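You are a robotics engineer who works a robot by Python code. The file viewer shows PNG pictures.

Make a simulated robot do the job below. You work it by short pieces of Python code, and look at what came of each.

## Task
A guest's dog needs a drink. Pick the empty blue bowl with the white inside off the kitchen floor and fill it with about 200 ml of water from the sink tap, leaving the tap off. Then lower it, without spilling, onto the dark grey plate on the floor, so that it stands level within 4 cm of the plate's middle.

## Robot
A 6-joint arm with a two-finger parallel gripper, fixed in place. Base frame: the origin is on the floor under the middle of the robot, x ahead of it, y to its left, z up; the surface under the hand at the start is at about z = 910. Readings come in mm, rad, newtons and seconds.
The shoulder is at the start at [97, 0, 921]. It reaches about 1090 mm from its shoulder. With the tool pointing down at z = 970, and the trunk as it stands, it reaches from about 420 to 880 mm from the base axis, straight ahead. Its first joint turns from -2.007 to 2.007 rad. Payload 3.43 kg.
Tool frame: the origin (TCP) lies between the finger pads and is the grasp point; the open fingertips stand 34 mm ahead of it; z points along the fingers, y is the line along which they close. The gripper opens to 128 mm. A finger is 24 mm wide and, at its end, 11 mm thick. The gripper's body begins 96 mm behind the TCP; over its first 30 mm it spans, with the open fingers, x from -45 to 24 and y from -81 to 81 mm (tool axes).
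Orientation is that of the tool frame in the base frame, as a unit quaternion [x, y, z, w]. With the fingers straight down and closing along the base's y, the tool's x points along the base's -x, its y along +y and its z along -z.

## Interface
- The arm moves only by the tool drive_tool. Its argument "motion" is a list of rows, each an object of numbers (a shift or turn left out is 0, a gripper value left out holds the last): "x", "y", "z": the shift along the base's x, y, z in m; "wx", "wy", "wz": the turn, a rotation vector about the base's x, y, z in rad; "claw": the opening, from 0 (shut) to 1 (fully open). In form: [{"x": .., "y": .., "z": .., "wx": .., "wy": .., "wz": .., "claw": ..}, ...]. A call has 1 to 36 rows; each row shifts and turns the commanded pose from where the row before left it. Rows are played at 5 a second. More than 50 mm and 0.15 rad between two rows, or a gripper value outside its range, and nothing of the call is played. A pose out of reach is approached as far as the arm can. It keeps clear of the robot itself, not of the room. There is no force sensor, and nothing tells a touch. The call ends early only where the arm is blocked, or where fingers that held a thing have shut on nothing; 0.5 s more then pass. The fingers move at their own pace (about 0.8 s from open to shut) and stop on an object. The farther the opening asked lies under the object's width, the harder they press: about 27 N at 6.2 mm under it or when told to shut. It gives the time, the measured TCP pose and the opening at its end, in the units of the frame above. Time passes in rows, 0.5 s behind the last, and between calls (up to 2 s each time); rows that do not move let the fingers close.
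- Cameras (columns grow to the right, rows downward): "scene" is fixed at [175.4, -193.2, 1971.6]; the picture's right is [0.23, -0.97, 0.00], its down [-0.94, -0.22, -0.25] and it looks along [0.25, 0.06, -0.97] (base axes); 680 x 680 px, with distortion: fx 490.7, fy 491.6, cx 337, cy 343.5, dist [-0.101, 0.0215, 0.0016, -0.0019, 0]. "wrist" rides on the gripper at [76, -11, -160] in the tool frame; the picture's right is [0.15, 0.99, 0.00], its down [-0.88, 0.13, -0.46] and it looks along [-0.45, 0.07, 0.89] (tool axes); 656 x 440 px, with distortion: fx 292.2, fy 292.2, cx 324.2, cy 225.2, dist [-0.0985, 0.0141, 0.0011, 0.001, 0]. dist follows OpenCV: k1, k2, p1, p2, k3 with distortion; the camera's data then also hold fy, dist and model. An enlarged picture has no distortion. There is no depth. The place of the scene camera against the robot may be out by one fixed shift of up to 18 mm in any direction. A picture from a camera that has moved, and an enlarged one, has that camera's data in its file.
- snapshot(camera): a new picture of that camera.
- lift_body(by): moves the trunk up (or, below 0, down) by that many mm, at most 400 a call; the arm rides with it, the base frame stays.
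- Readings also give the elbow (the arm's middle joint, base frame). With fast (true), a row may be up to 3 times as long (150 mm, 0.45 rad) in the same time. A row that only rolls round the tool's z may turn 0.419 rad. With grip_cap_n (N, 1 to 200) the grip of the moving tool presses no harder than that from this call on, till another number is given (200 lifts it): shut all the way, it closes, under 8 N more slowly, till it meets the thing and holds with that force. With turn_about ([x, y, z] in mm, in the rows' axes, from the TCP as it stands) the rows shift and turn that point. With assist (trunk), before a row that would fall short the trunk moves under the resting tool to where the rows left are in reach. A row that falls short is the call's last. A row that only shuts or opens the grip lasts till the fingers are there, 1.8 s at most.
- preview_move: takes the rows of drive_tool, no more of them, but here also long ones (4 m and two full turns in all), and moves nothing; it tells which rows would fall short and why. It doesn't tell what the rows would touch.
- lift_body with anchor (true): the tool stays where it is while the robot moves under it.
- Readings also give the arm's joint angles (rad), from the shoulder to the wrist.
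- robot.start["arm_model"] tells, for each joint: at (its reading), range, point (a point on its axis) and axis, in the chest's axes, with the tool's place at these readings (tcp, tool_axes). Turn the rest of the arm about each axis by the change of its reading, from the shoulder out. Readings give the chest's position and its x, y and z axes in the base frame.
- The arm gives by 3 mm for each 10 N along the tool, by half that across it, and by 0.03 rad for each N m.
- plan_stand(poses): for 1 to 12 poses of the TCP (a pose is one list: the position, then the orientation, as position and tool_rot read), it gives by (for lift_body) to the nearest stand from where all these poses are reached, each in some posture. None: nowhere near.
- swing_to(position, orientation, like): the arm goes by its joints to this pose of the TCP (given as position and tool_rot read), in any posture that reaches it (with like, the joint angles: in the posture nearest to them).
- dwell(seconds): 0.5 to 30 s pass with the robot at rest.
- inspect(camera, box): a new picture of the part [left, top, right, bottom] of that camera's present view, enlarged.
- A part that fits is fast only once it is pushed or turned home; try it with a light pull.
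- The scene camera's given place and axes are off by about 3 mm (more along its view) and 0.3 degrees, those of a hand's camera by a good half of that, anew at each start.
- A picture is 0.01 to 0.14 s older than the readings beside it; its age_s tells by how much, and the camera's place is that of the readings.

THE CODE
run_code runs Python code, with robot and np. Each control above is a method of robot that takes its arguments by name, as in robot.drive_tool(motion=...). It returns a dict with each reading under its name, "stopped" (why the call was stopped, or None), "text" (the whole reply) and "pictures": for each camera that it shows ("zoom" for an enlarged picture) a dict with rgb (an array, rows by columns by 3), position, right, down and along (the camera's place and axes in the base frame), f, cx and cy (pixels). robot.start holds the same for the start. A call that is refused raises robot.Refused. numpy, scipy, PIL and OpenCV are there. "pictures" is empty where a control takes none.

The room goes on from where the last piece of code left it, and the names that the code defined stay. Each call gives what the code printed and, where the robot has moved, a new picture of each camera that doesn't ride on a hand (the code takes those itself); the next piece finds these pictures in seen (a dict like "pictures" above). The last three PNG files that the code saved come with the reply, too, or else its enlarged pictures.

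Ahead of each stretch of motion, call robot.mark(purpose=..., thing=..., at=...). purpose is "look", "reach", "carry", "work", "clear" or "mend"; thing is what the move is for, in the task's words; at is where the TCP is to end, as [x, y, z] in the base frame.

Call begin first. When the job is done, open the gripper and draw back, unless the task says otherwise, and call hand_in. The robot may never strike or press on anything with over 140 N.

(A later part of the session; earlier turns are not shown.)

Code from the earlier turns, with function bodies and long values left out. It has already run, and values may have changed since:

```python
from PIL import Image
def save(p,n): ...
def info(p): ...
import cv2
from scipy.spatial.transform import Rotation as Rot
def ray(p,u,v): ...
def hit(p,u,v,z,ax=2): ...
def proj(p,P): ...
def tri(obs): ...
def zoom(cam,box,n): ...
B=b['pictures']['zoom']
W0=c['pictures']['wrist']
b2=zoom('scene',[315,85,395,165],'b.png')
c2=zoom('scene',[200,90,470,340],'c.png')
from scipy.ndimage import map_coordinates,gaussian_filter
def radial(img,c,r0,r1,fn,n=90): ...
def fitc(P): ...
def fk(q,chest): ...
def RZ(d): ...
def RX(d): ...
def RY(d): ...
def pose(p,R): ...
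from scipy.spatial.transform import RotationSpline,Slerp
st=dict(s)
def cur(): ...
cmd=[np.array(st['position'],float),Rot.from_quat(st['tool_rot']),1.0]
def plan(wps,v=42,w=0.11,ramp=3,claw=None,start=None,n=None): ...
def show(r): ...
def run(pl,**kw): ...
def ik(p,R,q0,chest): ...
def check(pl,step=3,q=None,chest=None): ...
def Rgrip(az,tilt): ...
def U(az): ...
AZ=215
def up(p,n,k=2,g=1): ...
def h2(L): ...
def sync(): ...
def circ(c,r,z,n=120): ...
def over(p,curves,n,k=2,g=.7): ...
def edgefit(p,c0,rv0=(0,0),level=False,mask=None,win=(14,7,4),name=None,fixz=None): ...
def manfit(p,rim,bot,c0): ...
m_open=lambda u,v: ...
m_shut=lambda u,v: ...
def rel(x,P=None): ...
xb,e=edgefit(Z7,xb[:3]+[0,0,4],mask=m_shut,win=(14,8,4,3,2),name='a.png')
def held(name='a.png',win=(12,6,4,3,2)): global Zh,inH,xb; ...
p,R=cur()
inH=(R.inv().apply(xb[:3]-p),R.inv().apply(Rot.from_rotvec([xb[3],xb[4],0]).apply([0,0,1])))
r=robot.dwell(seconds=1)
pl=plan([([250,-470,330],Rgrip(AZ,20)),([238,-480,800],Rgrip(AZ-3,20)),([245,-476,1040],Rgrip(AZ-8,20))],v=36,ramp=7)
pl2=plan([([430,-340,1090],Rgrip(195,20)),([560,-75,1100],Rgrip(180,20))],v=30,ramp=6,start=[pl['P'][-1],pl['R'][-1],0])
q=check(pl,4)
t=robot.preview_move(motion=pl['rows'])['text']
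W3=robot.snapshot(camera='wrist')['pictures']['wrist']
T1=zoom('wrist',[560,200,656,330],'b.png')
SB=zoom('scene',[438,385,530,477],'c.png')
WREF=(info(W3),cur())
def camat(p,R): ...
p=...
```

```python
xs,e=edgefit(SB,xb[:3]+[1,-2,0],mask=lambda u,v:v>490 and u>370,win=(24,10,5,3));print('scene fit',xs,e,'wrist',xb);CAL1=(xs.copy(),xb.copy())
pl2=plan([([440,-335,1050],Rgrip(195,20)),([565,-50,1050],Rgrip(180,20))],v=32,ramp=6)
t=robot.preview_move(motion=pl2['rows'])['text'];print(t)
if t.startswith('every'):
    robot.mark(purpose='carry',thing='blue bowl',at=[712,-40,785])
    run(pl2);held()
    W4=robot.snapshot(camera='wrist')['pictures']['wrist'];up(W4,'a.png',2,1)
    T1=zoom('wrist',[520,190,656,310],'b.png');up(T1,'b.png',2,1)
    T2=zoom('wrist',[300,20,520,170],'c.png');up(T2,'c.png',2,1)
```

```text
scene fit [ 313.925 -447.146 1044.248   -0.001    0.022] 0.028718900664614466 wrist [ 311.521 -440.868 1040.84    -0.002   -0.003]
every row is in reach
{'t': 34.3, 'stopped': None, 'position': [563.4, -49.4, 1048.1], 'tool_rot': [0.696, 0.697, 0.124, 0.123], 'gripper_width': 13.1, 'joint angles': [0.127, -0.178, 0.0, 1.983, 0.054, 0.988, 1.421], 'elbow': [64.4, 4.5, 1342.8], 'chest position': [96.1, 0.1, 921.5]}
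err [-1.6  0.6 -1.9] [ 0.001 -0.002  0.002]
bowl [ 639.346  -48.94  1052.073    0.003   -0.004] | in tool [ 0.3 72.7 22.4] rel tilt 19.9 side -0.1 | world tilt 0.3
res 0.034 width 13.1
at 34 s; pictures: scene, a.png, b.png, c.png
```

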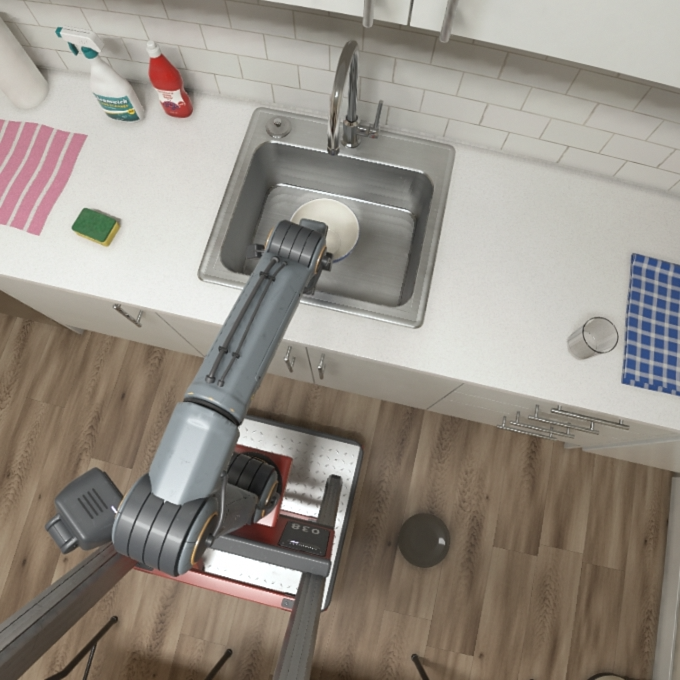

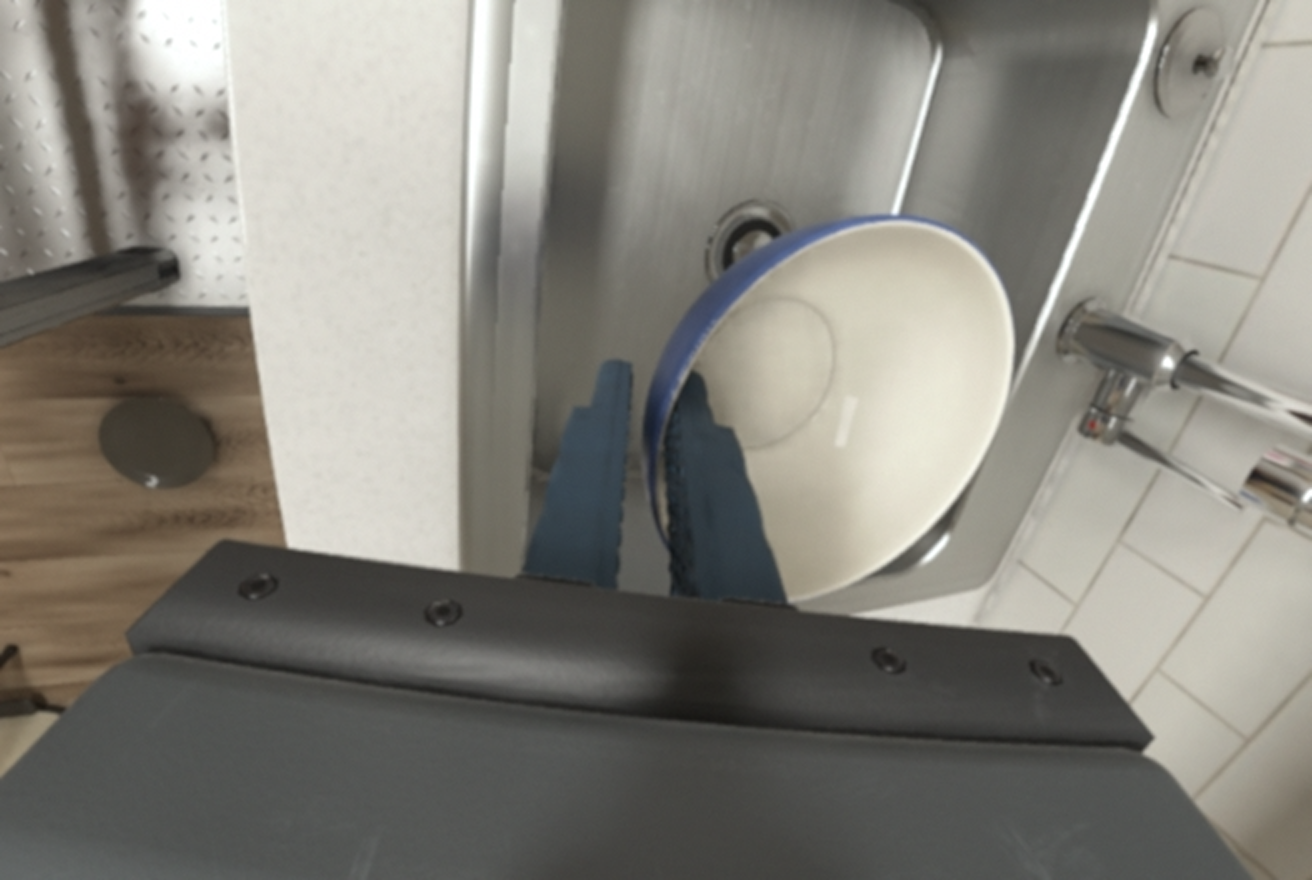

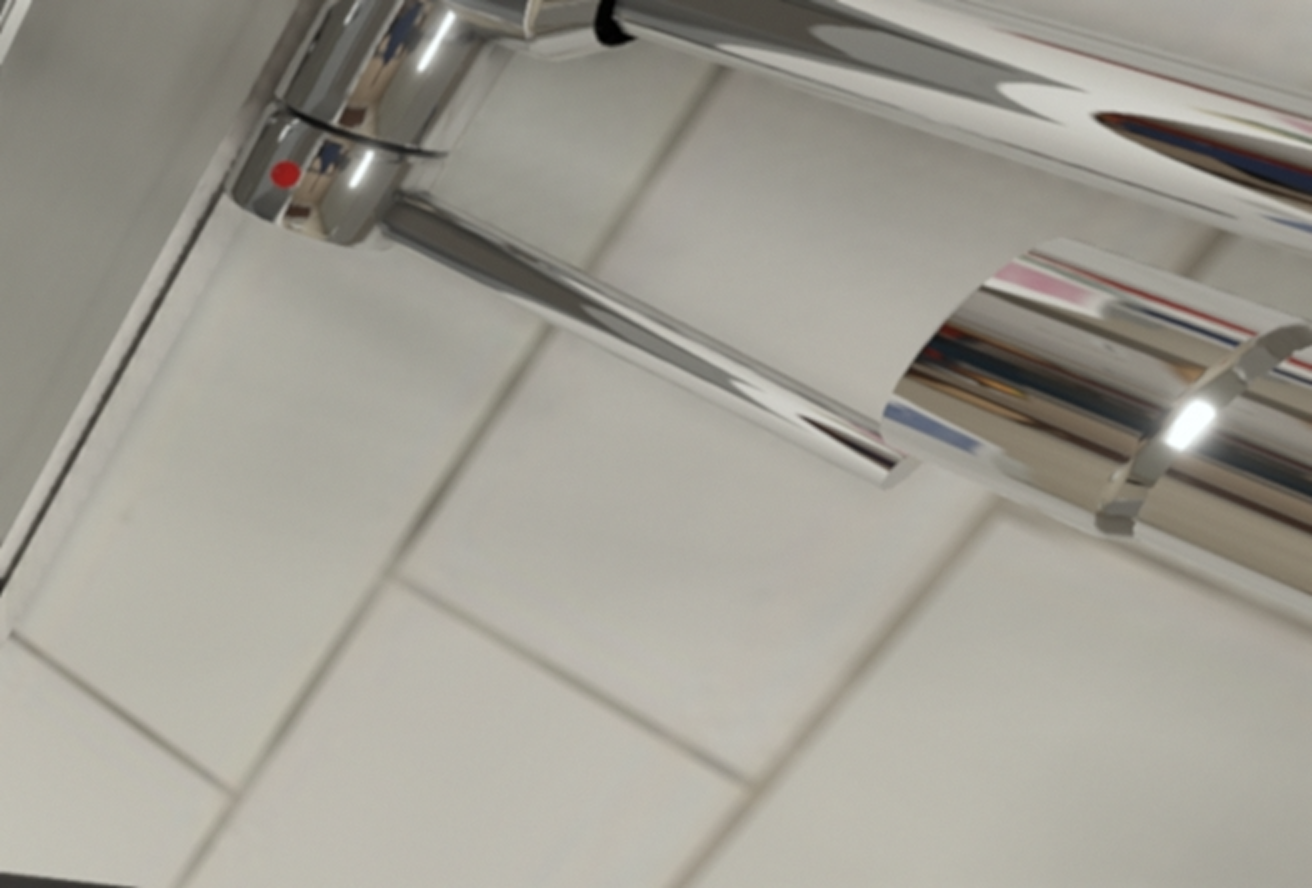

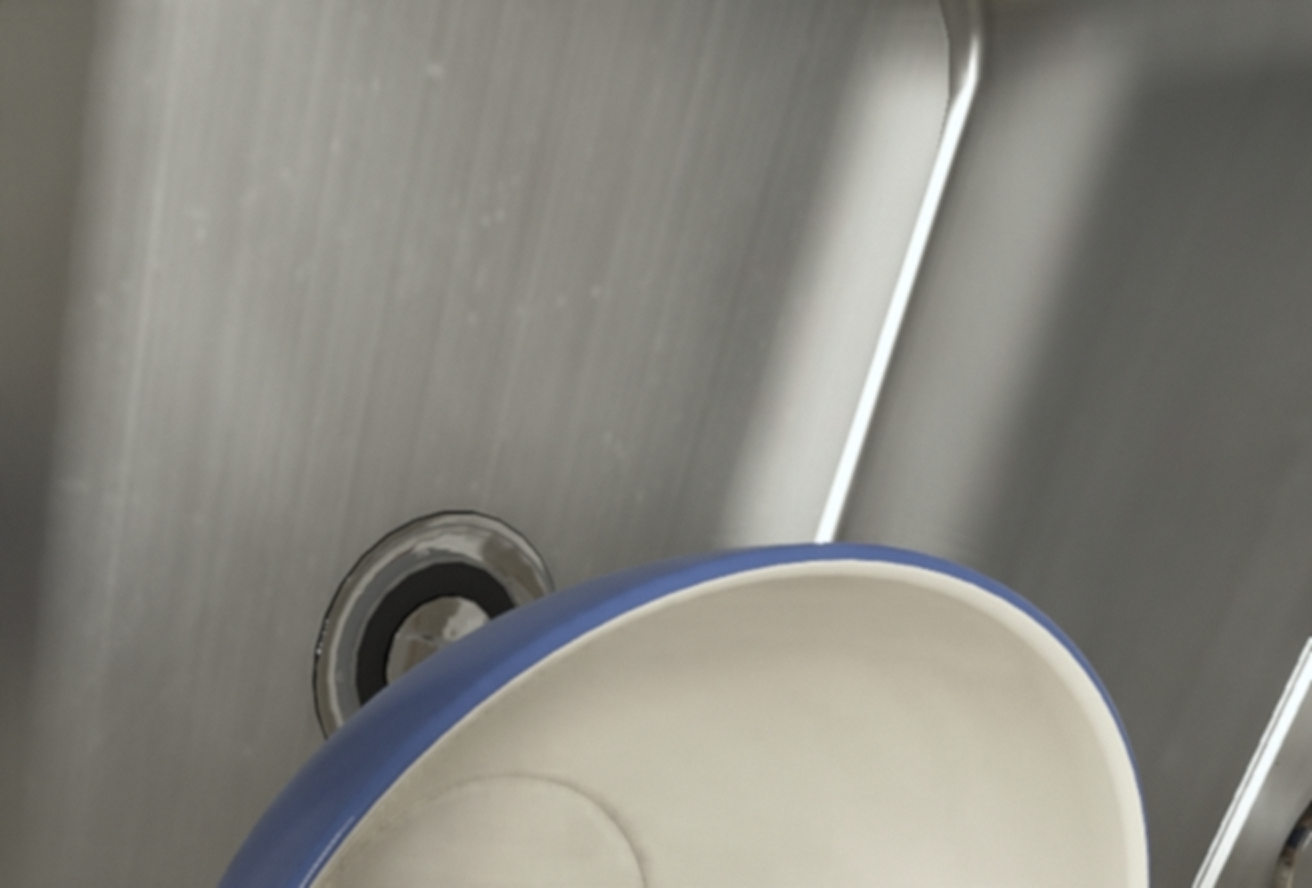

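```python
def sh(p,d=(-2.4,6.0,-2)):
    q=dict(p);q['position']=np.array(p['position'])+d;return q
print('red dot',tri([(sh(b2),482,443),(T1,*h2((285,175)))]))
print('lever top',tri([(sh(b2),551,144),(T1,*h2((903,472)))]))
print('outlet',tri([(sh(b2),161,562),(T1,*h2((975,342)))]))
print('collar',tri([(sh(b2),162,522),(T1,*h2((1205,428)))]))
dw=h2([(550,585),(525,540),(480,513),(430,515),(375,548),(335,595),(314,665),(322,730)])
ds=[(333,375),(292,410),(334,448),(374,412),(304,386),(362,385),(363,437),(304,437)]
for z in(710,720,730,740,750):print(z,fitc(np.array([hit(T2,*q,z) for q in dw])),fitc(np.array([hit(sh(c2),*q,z) for q in ds])),hit(W0,252,204,z))
print('plug knob',tri([(sh(B),80,392),(W4,*h2((1212,63)))]))
print('near wall top',hit(W4,*h2((548,200)),912),hit(W4,*h2((535,400)),912),'counter edge',hit(W4,*h2((250,320)),910))
```

```text
red dot (array([960.408, -92.115, 961.251]), [0.9, 0.9])
lever top (array([ 976.639, -100.535, 1066.673]), [0.6, 0.6])
outlet (array([ 787.085,  -34.798, 1114.916]), [0.6, 0.6])
collar (array([ 786.35 ,  -34.867, 1132.044]), [1.2, 1.2])
710 (array([790.735, -36.835,  48.194]), np.float64(0.40868228363994613)) (array([786.924, -30.522,  46.969]), np.float64(0.5035115237481098)) [778.75  -38.591 710.   ]
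720 (array([784.689, -35.502,  47.195]), np.float64(0.400261509022094)) (array([782.05 , -31.766,  46.596]), np.float64(0.4994144080572655)) [774.164 -36.532 720.   ]
730 (array([778.644, -34.168,  46.197]), np.float64(0.3918367194669627)) (array([777.176, -33.009,  46.223]), np.float64(0.49531770873337416)) [769.578 -34.472 730.   ]
740 (array([772.599, -32.835,  45.198]), np.float64(0.38340771922989686)) (array([772.302, -34.252,  45.85 ]), np.float64(0.49122140656458346)) [764.992 -32.413 740.   ]
750 (array([766.553, -31.502,  44.2  ]), np.float64(0.37497437880093626)) (array([767.428, -35.496,  45.477]), np.float64(0.4871255687020718)) [760.407 -30.353 750.   ]
plug knob (array([981.363, 159.576, 923.614]), [0.8, 0.8])
near wall top [556.249   5.034 912.   ] [557.257 -94.452 912.   ] counter edge [428.185 -55.912 910.   ]
at 34 s; pictures: none, as the robot has not moved
```

```python
Rs=Rgrip(180,20)
pl=plan([([655,-39,990],Rs),([700,-34.5,890],Rs),([704,-34.5,824],Rs)],v=28,ramp=5)
print(pl['P'].round())
t=robot.preview_move(motion=pl['rows'])['text'];print(t)
if t.startswith('every'):
    robot.mark(purpose='carry',thing='blue bowl',at=[704,-34.5,799])
    run(pl);held()
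    W5=robot.snapshot(camera='wrist')['pictures']['wrist'];up(W5,'a.png',2,1)
    T3=zoom('wrist',[330,0,656,220],'b.png');up(T3,'b.png',2,1)
```

```text
[[ 565.  -50. 1050.]
 [ 566.  -50. 1050.]
 [ 571.  -49. 1048.]
 [ 583.  -48. 1043.]
 [ 601.  -45. 1034.]
 [ 622.  -43. 1020.]
 [ 642.  -40. 1004.]
 [ 660.  -39.  984.]
 [ 674.  -37.  962.]
 [ 686.  -36.  939.]
 [ 695.  -35.  915.]
 [ 700.  -34.  889.]
 [ 702.  -34.  864.]
 [ 704.  -34.  843.]
 [ 704.  -34.  830.]
 [ 704.  -34.  825.]
 [ 704.  -34.  824.]]
every row is in reach
{'t': 37.9, 'stopped': None, 'position': [704.3, -34.2, 824.0], 'tool_rot': [0.696, 0.697, 0.124, 0.123], 'gripper_width': 13.1, 'joint angles': [0.068, 0.337, 0.0, 1.948, 0.052, 0.504, 1.459], 'elbow': [275.1, -10.8, 1301.2], 'chest position': [96.1, 0.1, 921.5]}
err [0.3 0.3 0. ] [ 0.001 -0.002  0.002]
bowl [777.697 -35.762 827.043   0.001  -0.007] | in tool [-1.7 70.  22.4] rel tilt 19.7 side 0.0 | world tilt 0.4
res 0.067 width 13.1
at 38 s; pictures: scene, a.png, b.png
```

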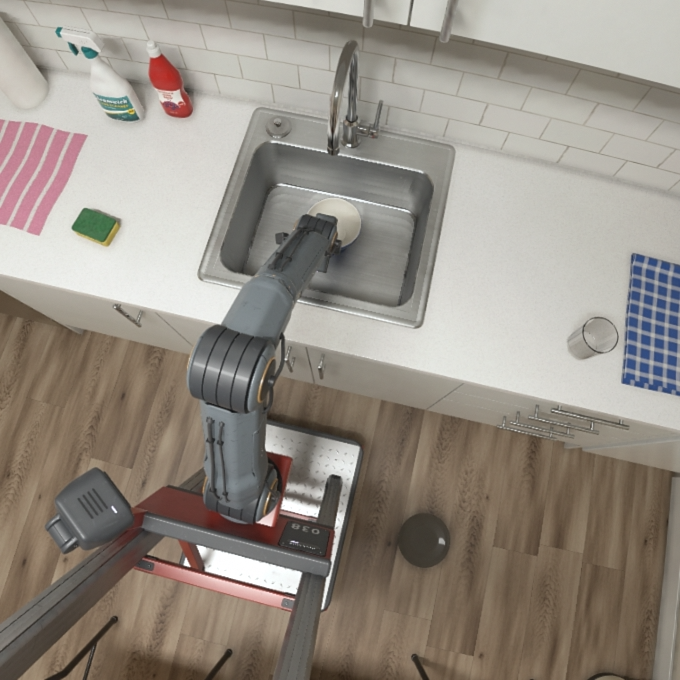

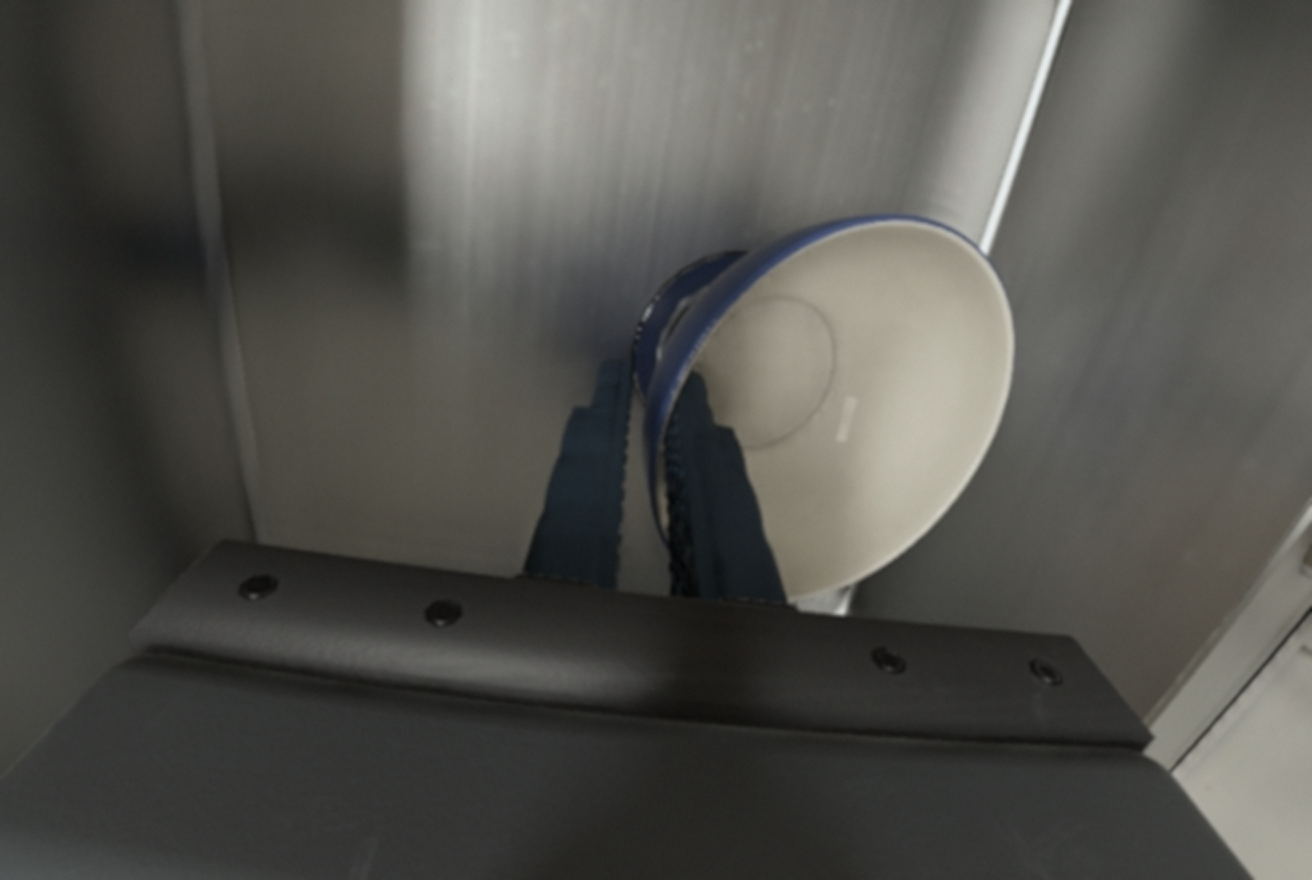

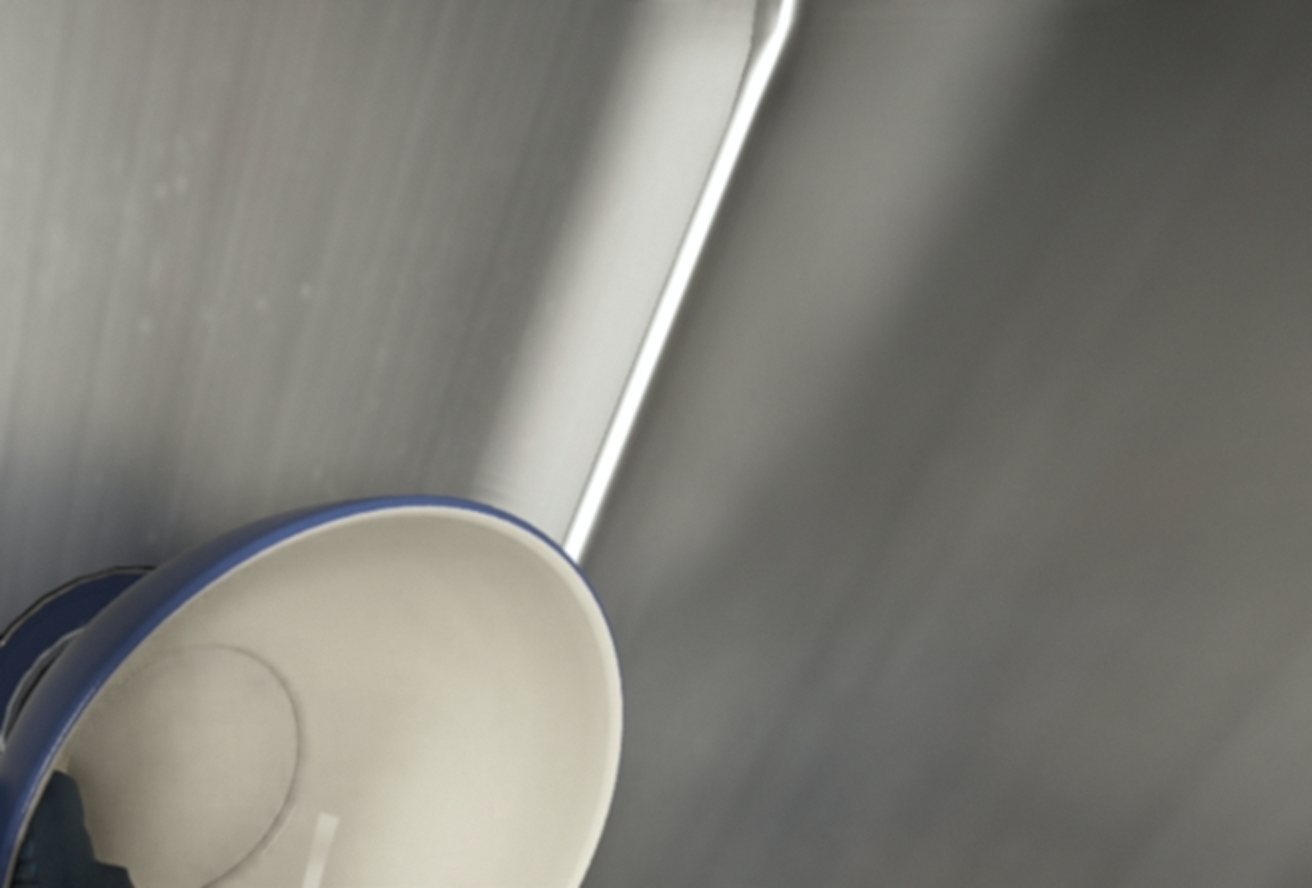

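```python
for a_,b_ in [((597,291),(306,291)),((563,302),(263,304)),((486,220),(161,191)),((500,214),(181,184)),((472,318),(145,325))]:
    print(tri([(T2,*h2(a_)),(T3,*h2(b_))]))
print(tri([(T2,*h2((200,232))),(W5,*h2((512,48)))]))
d5=h2([(740,251),(710,255),(680,272),(655,297),(637,330),(632,360)])
for z in(720,725,730,735,740):
    c_=fitc(np.array([hit(T2,*q,z) for q in dw]))[0]
    print(z,c_,np.array([np.linalg.norm(hit(W5,*q,z)[:2]-c_[:2])-c_[2] for q in d5]))
```

```text
(array([835.229,  84.065, 684.919]), [0.1, 0.1])
(array([831.699,  80.381, 670.573]), [0.5, 0.5])
(array([759.662,  89.311, 731.65 ]), [1.2, 1.2])
(array([767.584,  92.634, 725.3  ]), [1.1, 1.1])
(array([747.488,  61.767, 758.034]), [1.2, 1.2])
(array([666.067,  69.715, 748.121]), [0.6, 0.6])
720 [784.689 -35.502  47.195] [-2.601 -1.404 -0.494  1.343  3.733  5.112]
725 [781.666 -34.835  46.696] [-2.138 -1.063 -0.364  1.187  3.236  4.339]
730 [778.644 -34.168  46.197] [-1.674 -0.718 -0.223  1.045  2.754  3.58 ]
735 [775.621 -33.502  45.697] [-1.21  -0.369 -0.073  0.918  2.29   2.837]
740 [772.599 -32.835  45.198] [-0.745 -0.015  0.087  0.807  1.843  2.112]
at 38 s; pictures: none, as the robot has not moved
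```

```python
T4=zoom('wrist',[170,0,430,170],'b.png')
S4=zoom('scene',[240,180,320,270],'c.png')
def ortho(p,z,x0,x1,y0,y1,k=2):
    X,Y=np.meshgrid(np.arange(x0,x1,1/k),np.arange(y1,y0,-1/k));q=proj(p,np.c_[X.ravel(),Y.ravel(),np.full(X.size,z)]).astype(np.float32)
    return cv2.remap(p['rgb'],q[:,0].reshape(X.shape),q[:,1].reshape(X.shape),cv2.INTER_CUBIC)
def hp(I):
    g=I.astype(float).mean(2);return gaussian_filter(g,1.5)-gaussian_filter(g,8)
L=[hp(ortho(p,735,620,840,20,160,2.5)) for p in(T4,T2,sh(S4),sh(c2))]
Image.fromarray(np.clip(128+12*np.vstack([np.hstack(L[:2]),np.hstack(L[2:])]),0,255).astype(np.uint8)).save('a.png')
print(info(T4))
```

```text
{'position': array([636.7,  41. , 968.4]), 'right': array([0.928, 0.147, 0.342]), 'down': array([-0.034, -0.881,  0.471]), 'along': array([ 0.371, -0.449, -0.813]), 'f': 672.3, 'cx': 392.4, 'cy': 571.2, 'age_s': 0.137}
at 38 s; pictures: b.png, c.png, a.png
```

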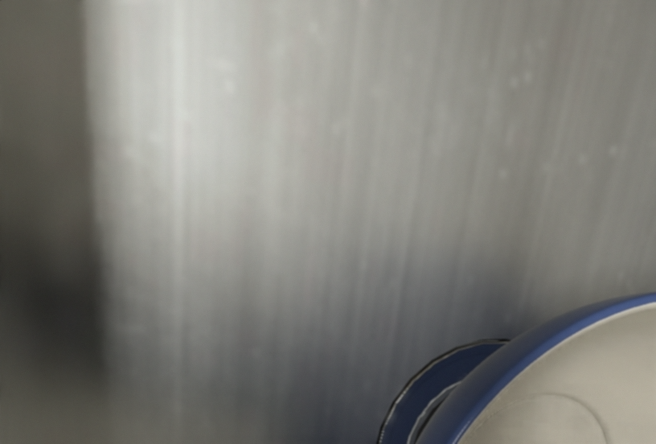

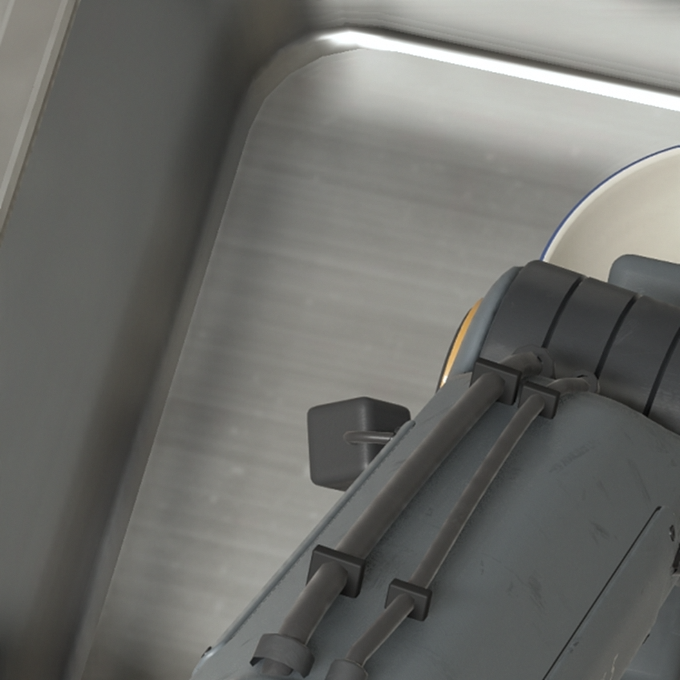

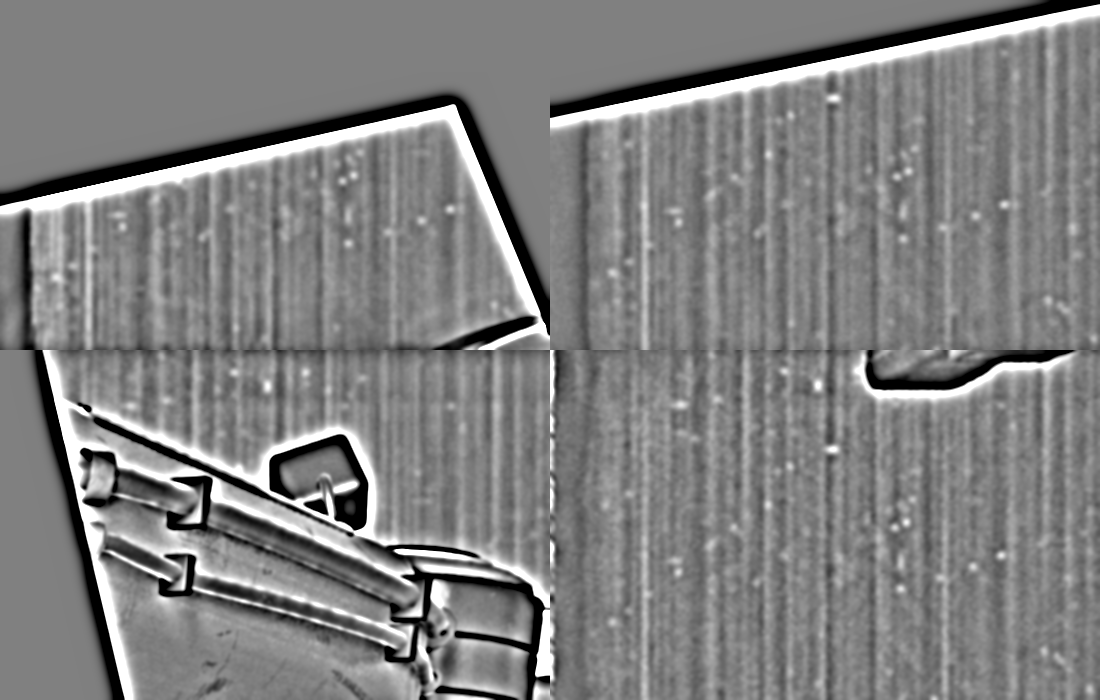

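```python
pl=plan([([701.5,-34,804],Rs)],n=6,ramp=2)
robot.mark(purpose='carry',thing='blue bowl',at=[701.5,-34,804])
run(pl);held()
```

```text
{'t': 39.4, 'stopped': None, 'position': [701.6, -35.5, 804.1], 'tool_rot': [0.695, 0.697, 0.126, 0.123], 'gripper_width': 13.1, 'joint angles': [0.07, 0.36, 0.0, 1.976, 0.066, 0.452, 1.445], 'elbow': [281.5, -12.7, 1299.8], 'chest position': [96.1, 0.1, 921.5]}
err [ 0.1 -1.5  0.1] [ 0.004 -0.005  0.004]
bowl [774.654 -35.062 807.069   0.002  -0.009] | in tool [ 0.2 69.6 22.5] rel tilt 19.8 side 0.1 | world tilt 0.5
res 0.055 width 13.1
at 39 s; pictures: scene, a.png
```

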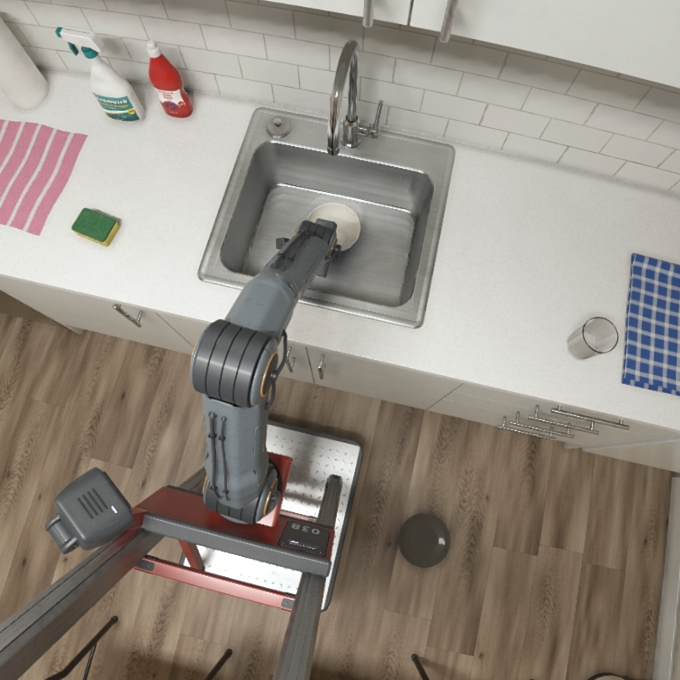

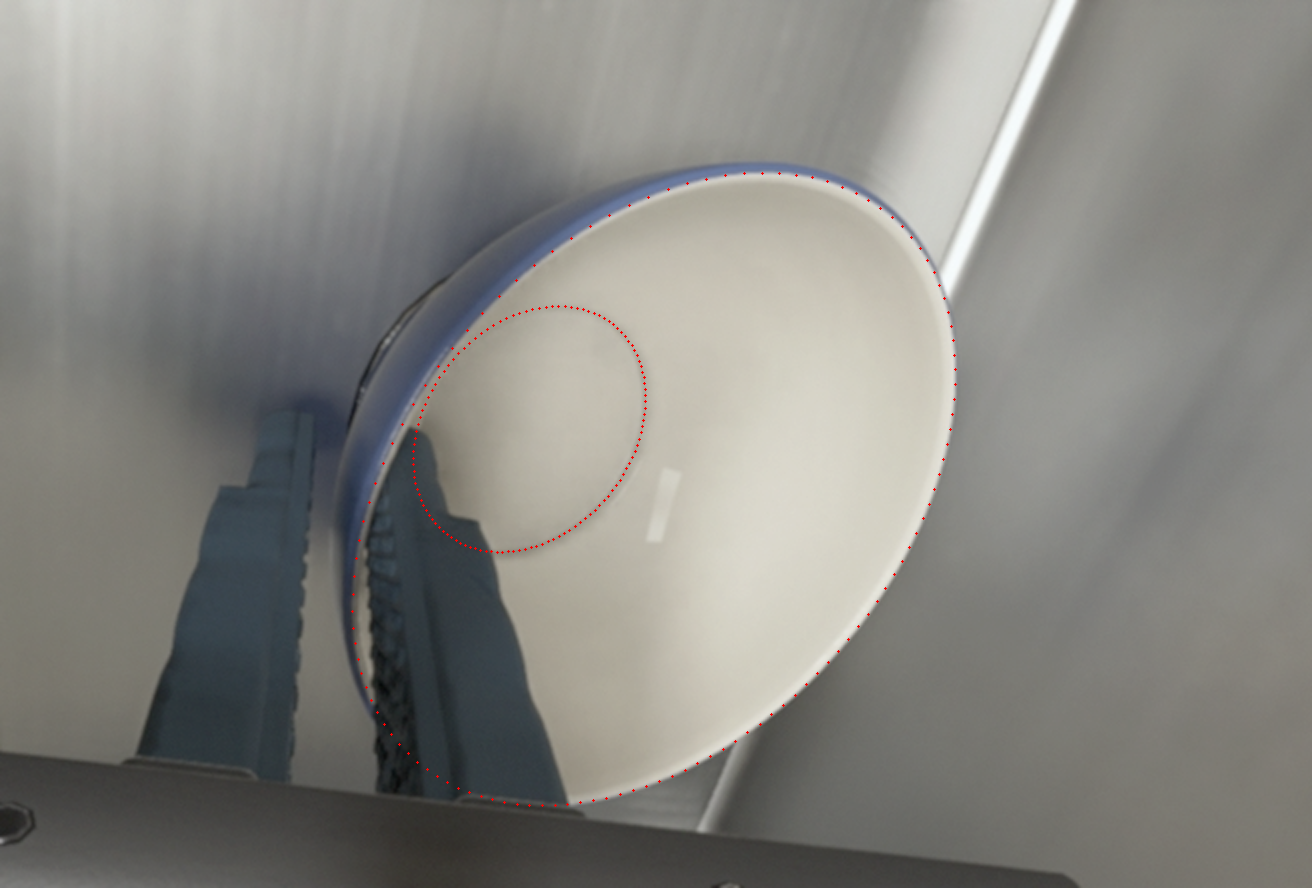

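```python
pl=plan([([701.5,-34,801.5],Rs)],n=2,ramp=1)
robot.mark(purpose='carry',thing='blue bowl',at=[701.5,-34,801.5])
run(pl);held()
```

```text
{'t': 40.0, 'stopped': None, 'position': [701.3, -35.0, 803.9], 'tool_rot': [0.696, 0.696, 0.128, 0.126], 'gripper_width': 13.0, 'joint angles': [0.068, 0.36, 0.0, 1.979, 0.063, 0.445, 1.452], 'elbow': [281.4, -13.5, 1299.9], 'chest position': [95.8, 0.1, 921.6]}
err [-0.2 -1.   2.4] [ 0.003 -0.012  0.   ]
bowl [774.681 -35.112 807.493   0.001  -0.016] | in tool [-0.1 69.9 22.6] rel tilt 19.8 side 0.1 | world tilt 0.9
res 0.067 width 13.0
at 40 s; pictures: scene, a.png
```

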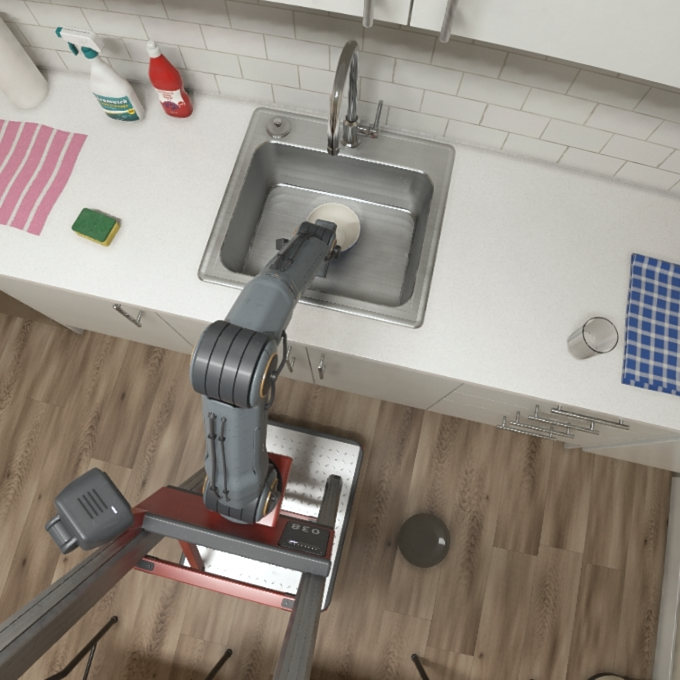

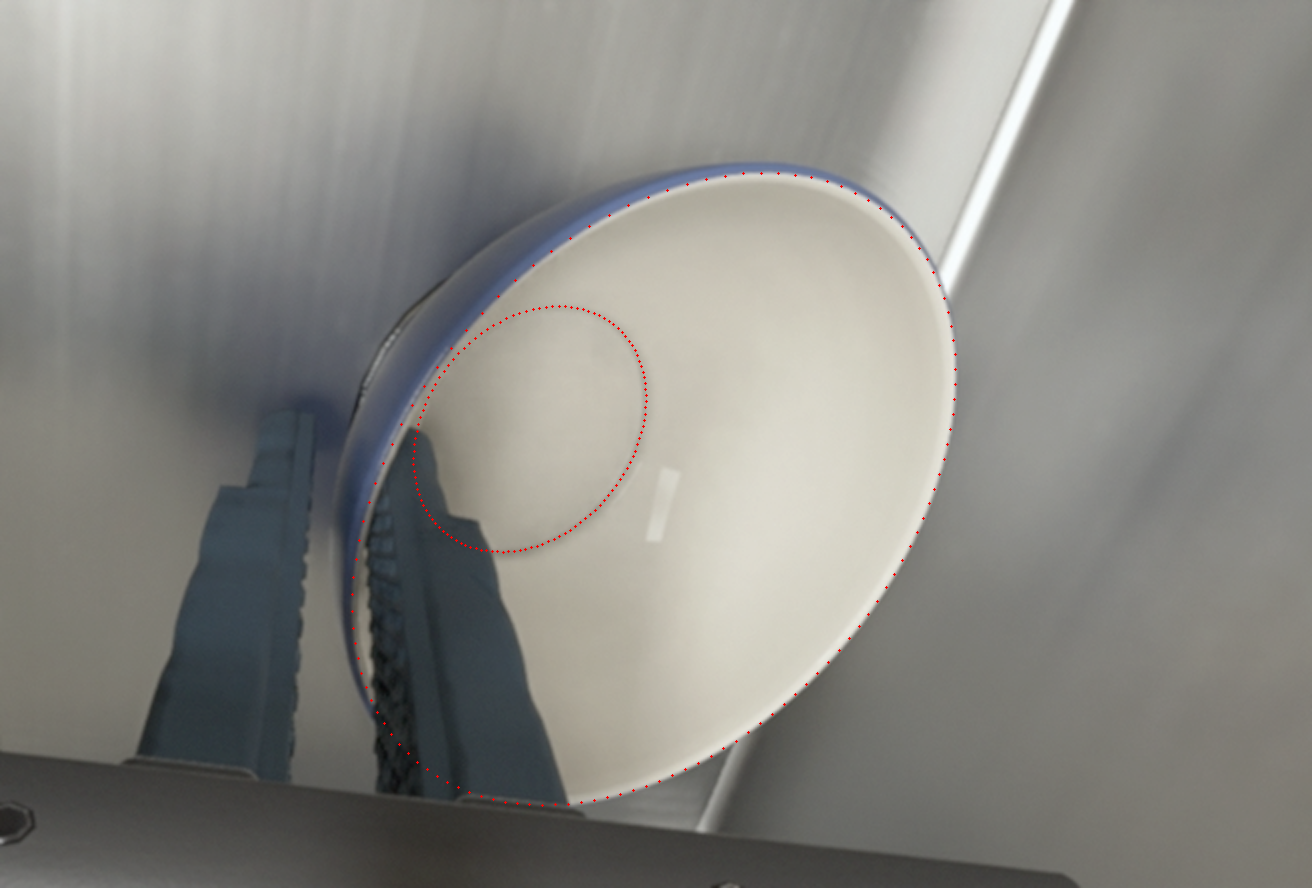

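```python
GRIP_SINK=(cur(),xb.copy())
def Rdir(psi,pitch):
    z=np.array([np.cos(np.radians(psi))*np.cos(np.radians(pitch)),np.sin(np.radians(psi))*np.cos(np.radians(pitch)),-np.sin(np.radians(pitch))])
    y=np.cross(z,[0,0,1]);y/=np.linalg.norm(y);x=np.cross(y,z);return Rot.from_matrix(np.c_[x,y,z])
def box(x0,x1,y0,y1,z0,z1,s=10):
    return np.stack(np.meshgrid(*[np.linspace(a,b,int((b-a)/s)+2) for a,b in((x0,x1),(y0,y1),(z0,z1))]),-1).reshape(-1,3)
HAND=np.vstack([box(-12,12,22,34,0,34,6),box(-12,12,-34,-22,0,34,6),box(-14,14,22,44,-96,0),box(-14,14,-44,-22,-96,0),box(-45,24,-81,81,-160,-96),box(55,105,-38,16,-205,-150),box(-55,55,-55,55,-305,-160,15)])
t=np.linspace(0,np.pi,30)
SP=np.vstack([np.c_[882-95*np.cos(t),np.full(30,-35),1150+95*np.sin(t)],[[787,-35,z] for z in range(1115,1150,8)],[[977,-35,z] for z in range(910,1150,8)]])
from scipy.spatial import cKDTree
KT=cKDTree(SP)
def clear(pl,step=1):
    for i in range(0,len(pl['P']),step):
        H=pl['R'][i].apply(HAND)+pl['P'][i];low=H[H[:,2]<918]
        w=min((low[:,0]-557).min(),(925-low[:,0]).min(),(low[:,1]+250).min()) if len(low) else 999
        print(i,pl['P'][i].round(),'spout',round(KT.query(H)[0].min()-14),'wall',round(1030-H[:,0].max()),'sink',round(w),'zmin',round(H[:,2].min()))
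RL=Rdir(50,20);dl=RL.apply([0,0,1]);HUB=np.array([976.5,-93,961.3]);LP=np.array([976.6,-99.2,1046.])
pL=LP-dl*18
axs=Rs.apply([0,0,1]);SL=Slerp([0,1],Rot.concatenate([Rs,RL]))
pl=plan([(cmd[0]-axs*55,Rs),([715,-100,965],SL(.3)),([820,-185,1055],SL(.8)),(pL-dl*70,RL)],v=36,w=.12,ramp=3)
print(len(pl['rows']));clear(pl);check(pl,2)
print(robot.preview_move(motion=pl['rows']+plan([(pL,RL)],start=[pl['P'][-1],RL,0],n=2)['rows'])['text'])
```

```text
18
0 [702. -34. 802.] spout 119 wall 285 sink 17 zmin 758
1 [699. -34. 806.] spout 119 wall 288 sink 17 zmin 763
2 [691. -34. 821.] spout 121 wall 295 sink 16 zmin 778
3 [683. -34. 848.] spout 107 wall 303 sink 17 zmin 805
4 [685. -40. 881.] spout 84 wall 301 sink 70 zmin 837
5 [692. -56. 909.] spout 68 wall 294 sink 87 zmin 864
6 [701. -75. 935.] spout 69 wall 284 sink 102 zmin 889
7 [711. -93. 957.] spout 81 wall 274 sink 132 zmin 911
8 [ 722. -111.  978.] spout 91 wall 261 sink 999 zmin 933
9 [ 736. -129.  996.] spout 100 wall 247 sink 999 zmin 952
10 [ 751. -147. 1012.] spout 120 wall 231 sink 999 zmin 970
11 [ 769. -164. 1027.] spout 127 wall 213 sink 999 zmin 987
12 [ 789. -177. 1040.] spout 121 wall 193 sink 999 zmin 1004
13 [ 813. -185. 1052.] spout 115 wall 168 sink 999 zmin 1019
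14 [ 844. -183. 1062.] spout 113 wall 138 sink 999 zmin 1033
15 [ 876. -178. 1070.] spout 115 wall 105 sink 999 zmin 1043
16 [ 902. -170. 1074.] spout 102 wall 78 sink 999 zmin 1049
17 [ 918. -165. 1076.] spout 87 wall 63 sink 999 zmin 1052
18 [ 923. -163. 1076.] spout 82 wall 57 sink 999 zmin 1053
0 [702. -34. 802.] [0.07 0.37 1.97 0.05 0.46 1.46] elb [ 285.  -12. 1299.] wr [ 616.  -34. 1037.] 0.0
2 [691. -34. 821.] [0.07 0.32 1.98 0.05 0.49 1.47] elb [ 266.  -11. 1307.] wr [ 606.  -34. 1057.] 0.0
4 [685. -40. 881.] [0.09 0.23 1.94 0.1  0.62 1.42] elb [ 231.  -13. 1321.] wr [ 598.  -47. 1116.] 0.0
6 [701. -75. 935.] [0.23 0.23 1.82 0.38 0.79 1.22] elb [ 227.  -31. 1321.] wr [ 608. -121. 1163.] 0.0
8 [ 722. -111.  978.] [0.36 0.28 1.68 0.6  0.97 1.13] elb [ 243.  -55. 1313.] wr [ 620. -197. 1190.] 0.0
10 [ 751. -147. 1012.] [0.46 0.38 1.52 0.78 1.14 1.14] elb [ 270.  -86. 1296.] wr [ 638. -269. 1200.] 0.0
12 [ 789. -177. 1040.] [0.52 0.51 1.34 0.94 1.27 1.21] elb [ 303. -120. 1269.] wr [ 662. -328. 1196.] 0.0
14 [ 844. -183. 1062.] [0.53 0.64 1.15 1.11 1.33 1.34] elb [ 342. -143. 1233.] wr [ 703. -354. 1182.] 0.0
16 [ 902. -170. 1074.] [0.49 0.78 0.95 1.21 1.32 1.47] elb [ 381. -152. 1193.] wr [ 753. -349. 1167.] 0.0
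18 [ 923. -163. 1076.] [0.47 0.83 0.88 1.24 1.31 1.52] elb [ 396. -152. 1176.] wr [ 772. -343. 1162.] 0.0
every row is in reach
at 40 s; pictures: scene
```

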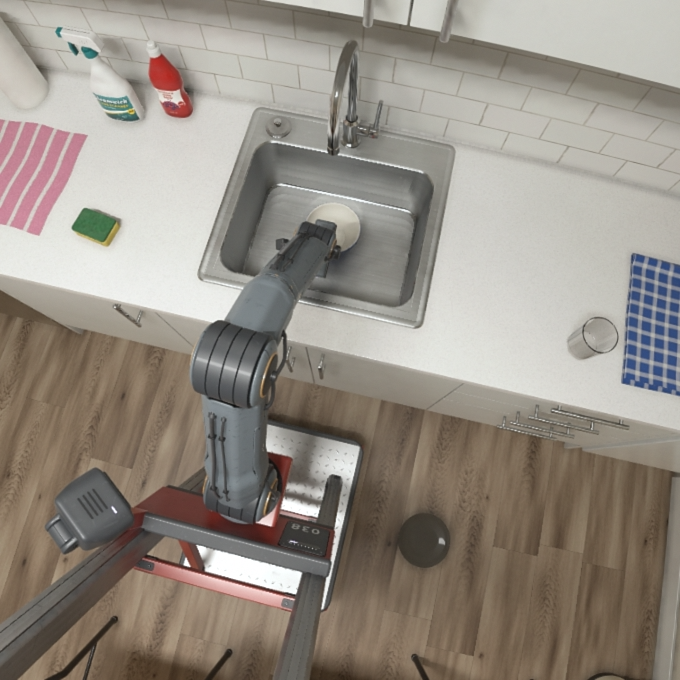

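```python
robot.mark(purpose='clear',thing='blue bowl',at=cmd[0].tolist())
run(dict(rows=[{'claw':0.35}],P=[cmd[0]],R=[cmd[1]],claw=.35))
if st['gripper_width']<40:
    st.update(robot.dwell(seconds=.5));print(st['gripper_width'])
if st['gripper_width']>40:
    Z10=zoom('wrist',[250,70,570,320],'a.png');xs_,e=edgefit(Z10,xb[:3],mask=m_open,win=(10,5,3,2));rel(xs_)
    robot.mark(purpose='reach',thing='sink tap lever',at=pL.tolist())
    run(pl)
    W6=robot.snapshot(camera='wrist')['pictures']['wrist'];up(W6,'a.png',2,1)
    u=proj(W6,HUB)[0];print(u);T5=zoom('wrist',[u[0]-70,max(0,u[1]-45),u[0]+70,max(0,u[1]-45)+95],'b.png');up(T5,'b.png',2,1)
    BOX=[297,190,369,262];E0=zoom('scene',BOX,'c.png')
```

```text
{'t': 41.1, 'stopped': None, 'position': [701.5, -33.7, 801.1], 'tool_rot': [0.696, 0.697, 0.124, 0.122], 'gripper_width': 45.2, 'joint angles': [0.066, 0.367, 0.0, 1.97, 0.056, 0.457, 1.457], 'elbow': [285.6, -12.0, 1296.2], 'chest position': [96.0, 0.1, 921.5]}
err [ 0.   0.3 -0.4] [ 0.003 -0.001  0.002]
bowl [774.685 -34.336 807.798   0.008  -0.003] | in tool [-0.8 71.1 18.8] rel tilt 19.9 side -0.3 | world tilt 0.5
{'t': 45.1, 'stopped': None, 'position': [924.3, -161.3, 1076.0], 'tool_rot': [0.744, 0.345, 0.519, -0.242], 'gripper_width': 45.2, 'joint angles': [0.468, 0.822, 0.0, 0.88, 1.241, 1.309, 1.525], 'elbow': [395.3, -151.0, 1177.4], 'chest position': [96.1, 0.1, 921.5]}
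err [ 0.854  1.246 -0.098] [-0.001  0.003 -0.003]
[311.11  232.397]
at 45 s; pictures: scene, a.png, b.png, c.png
```

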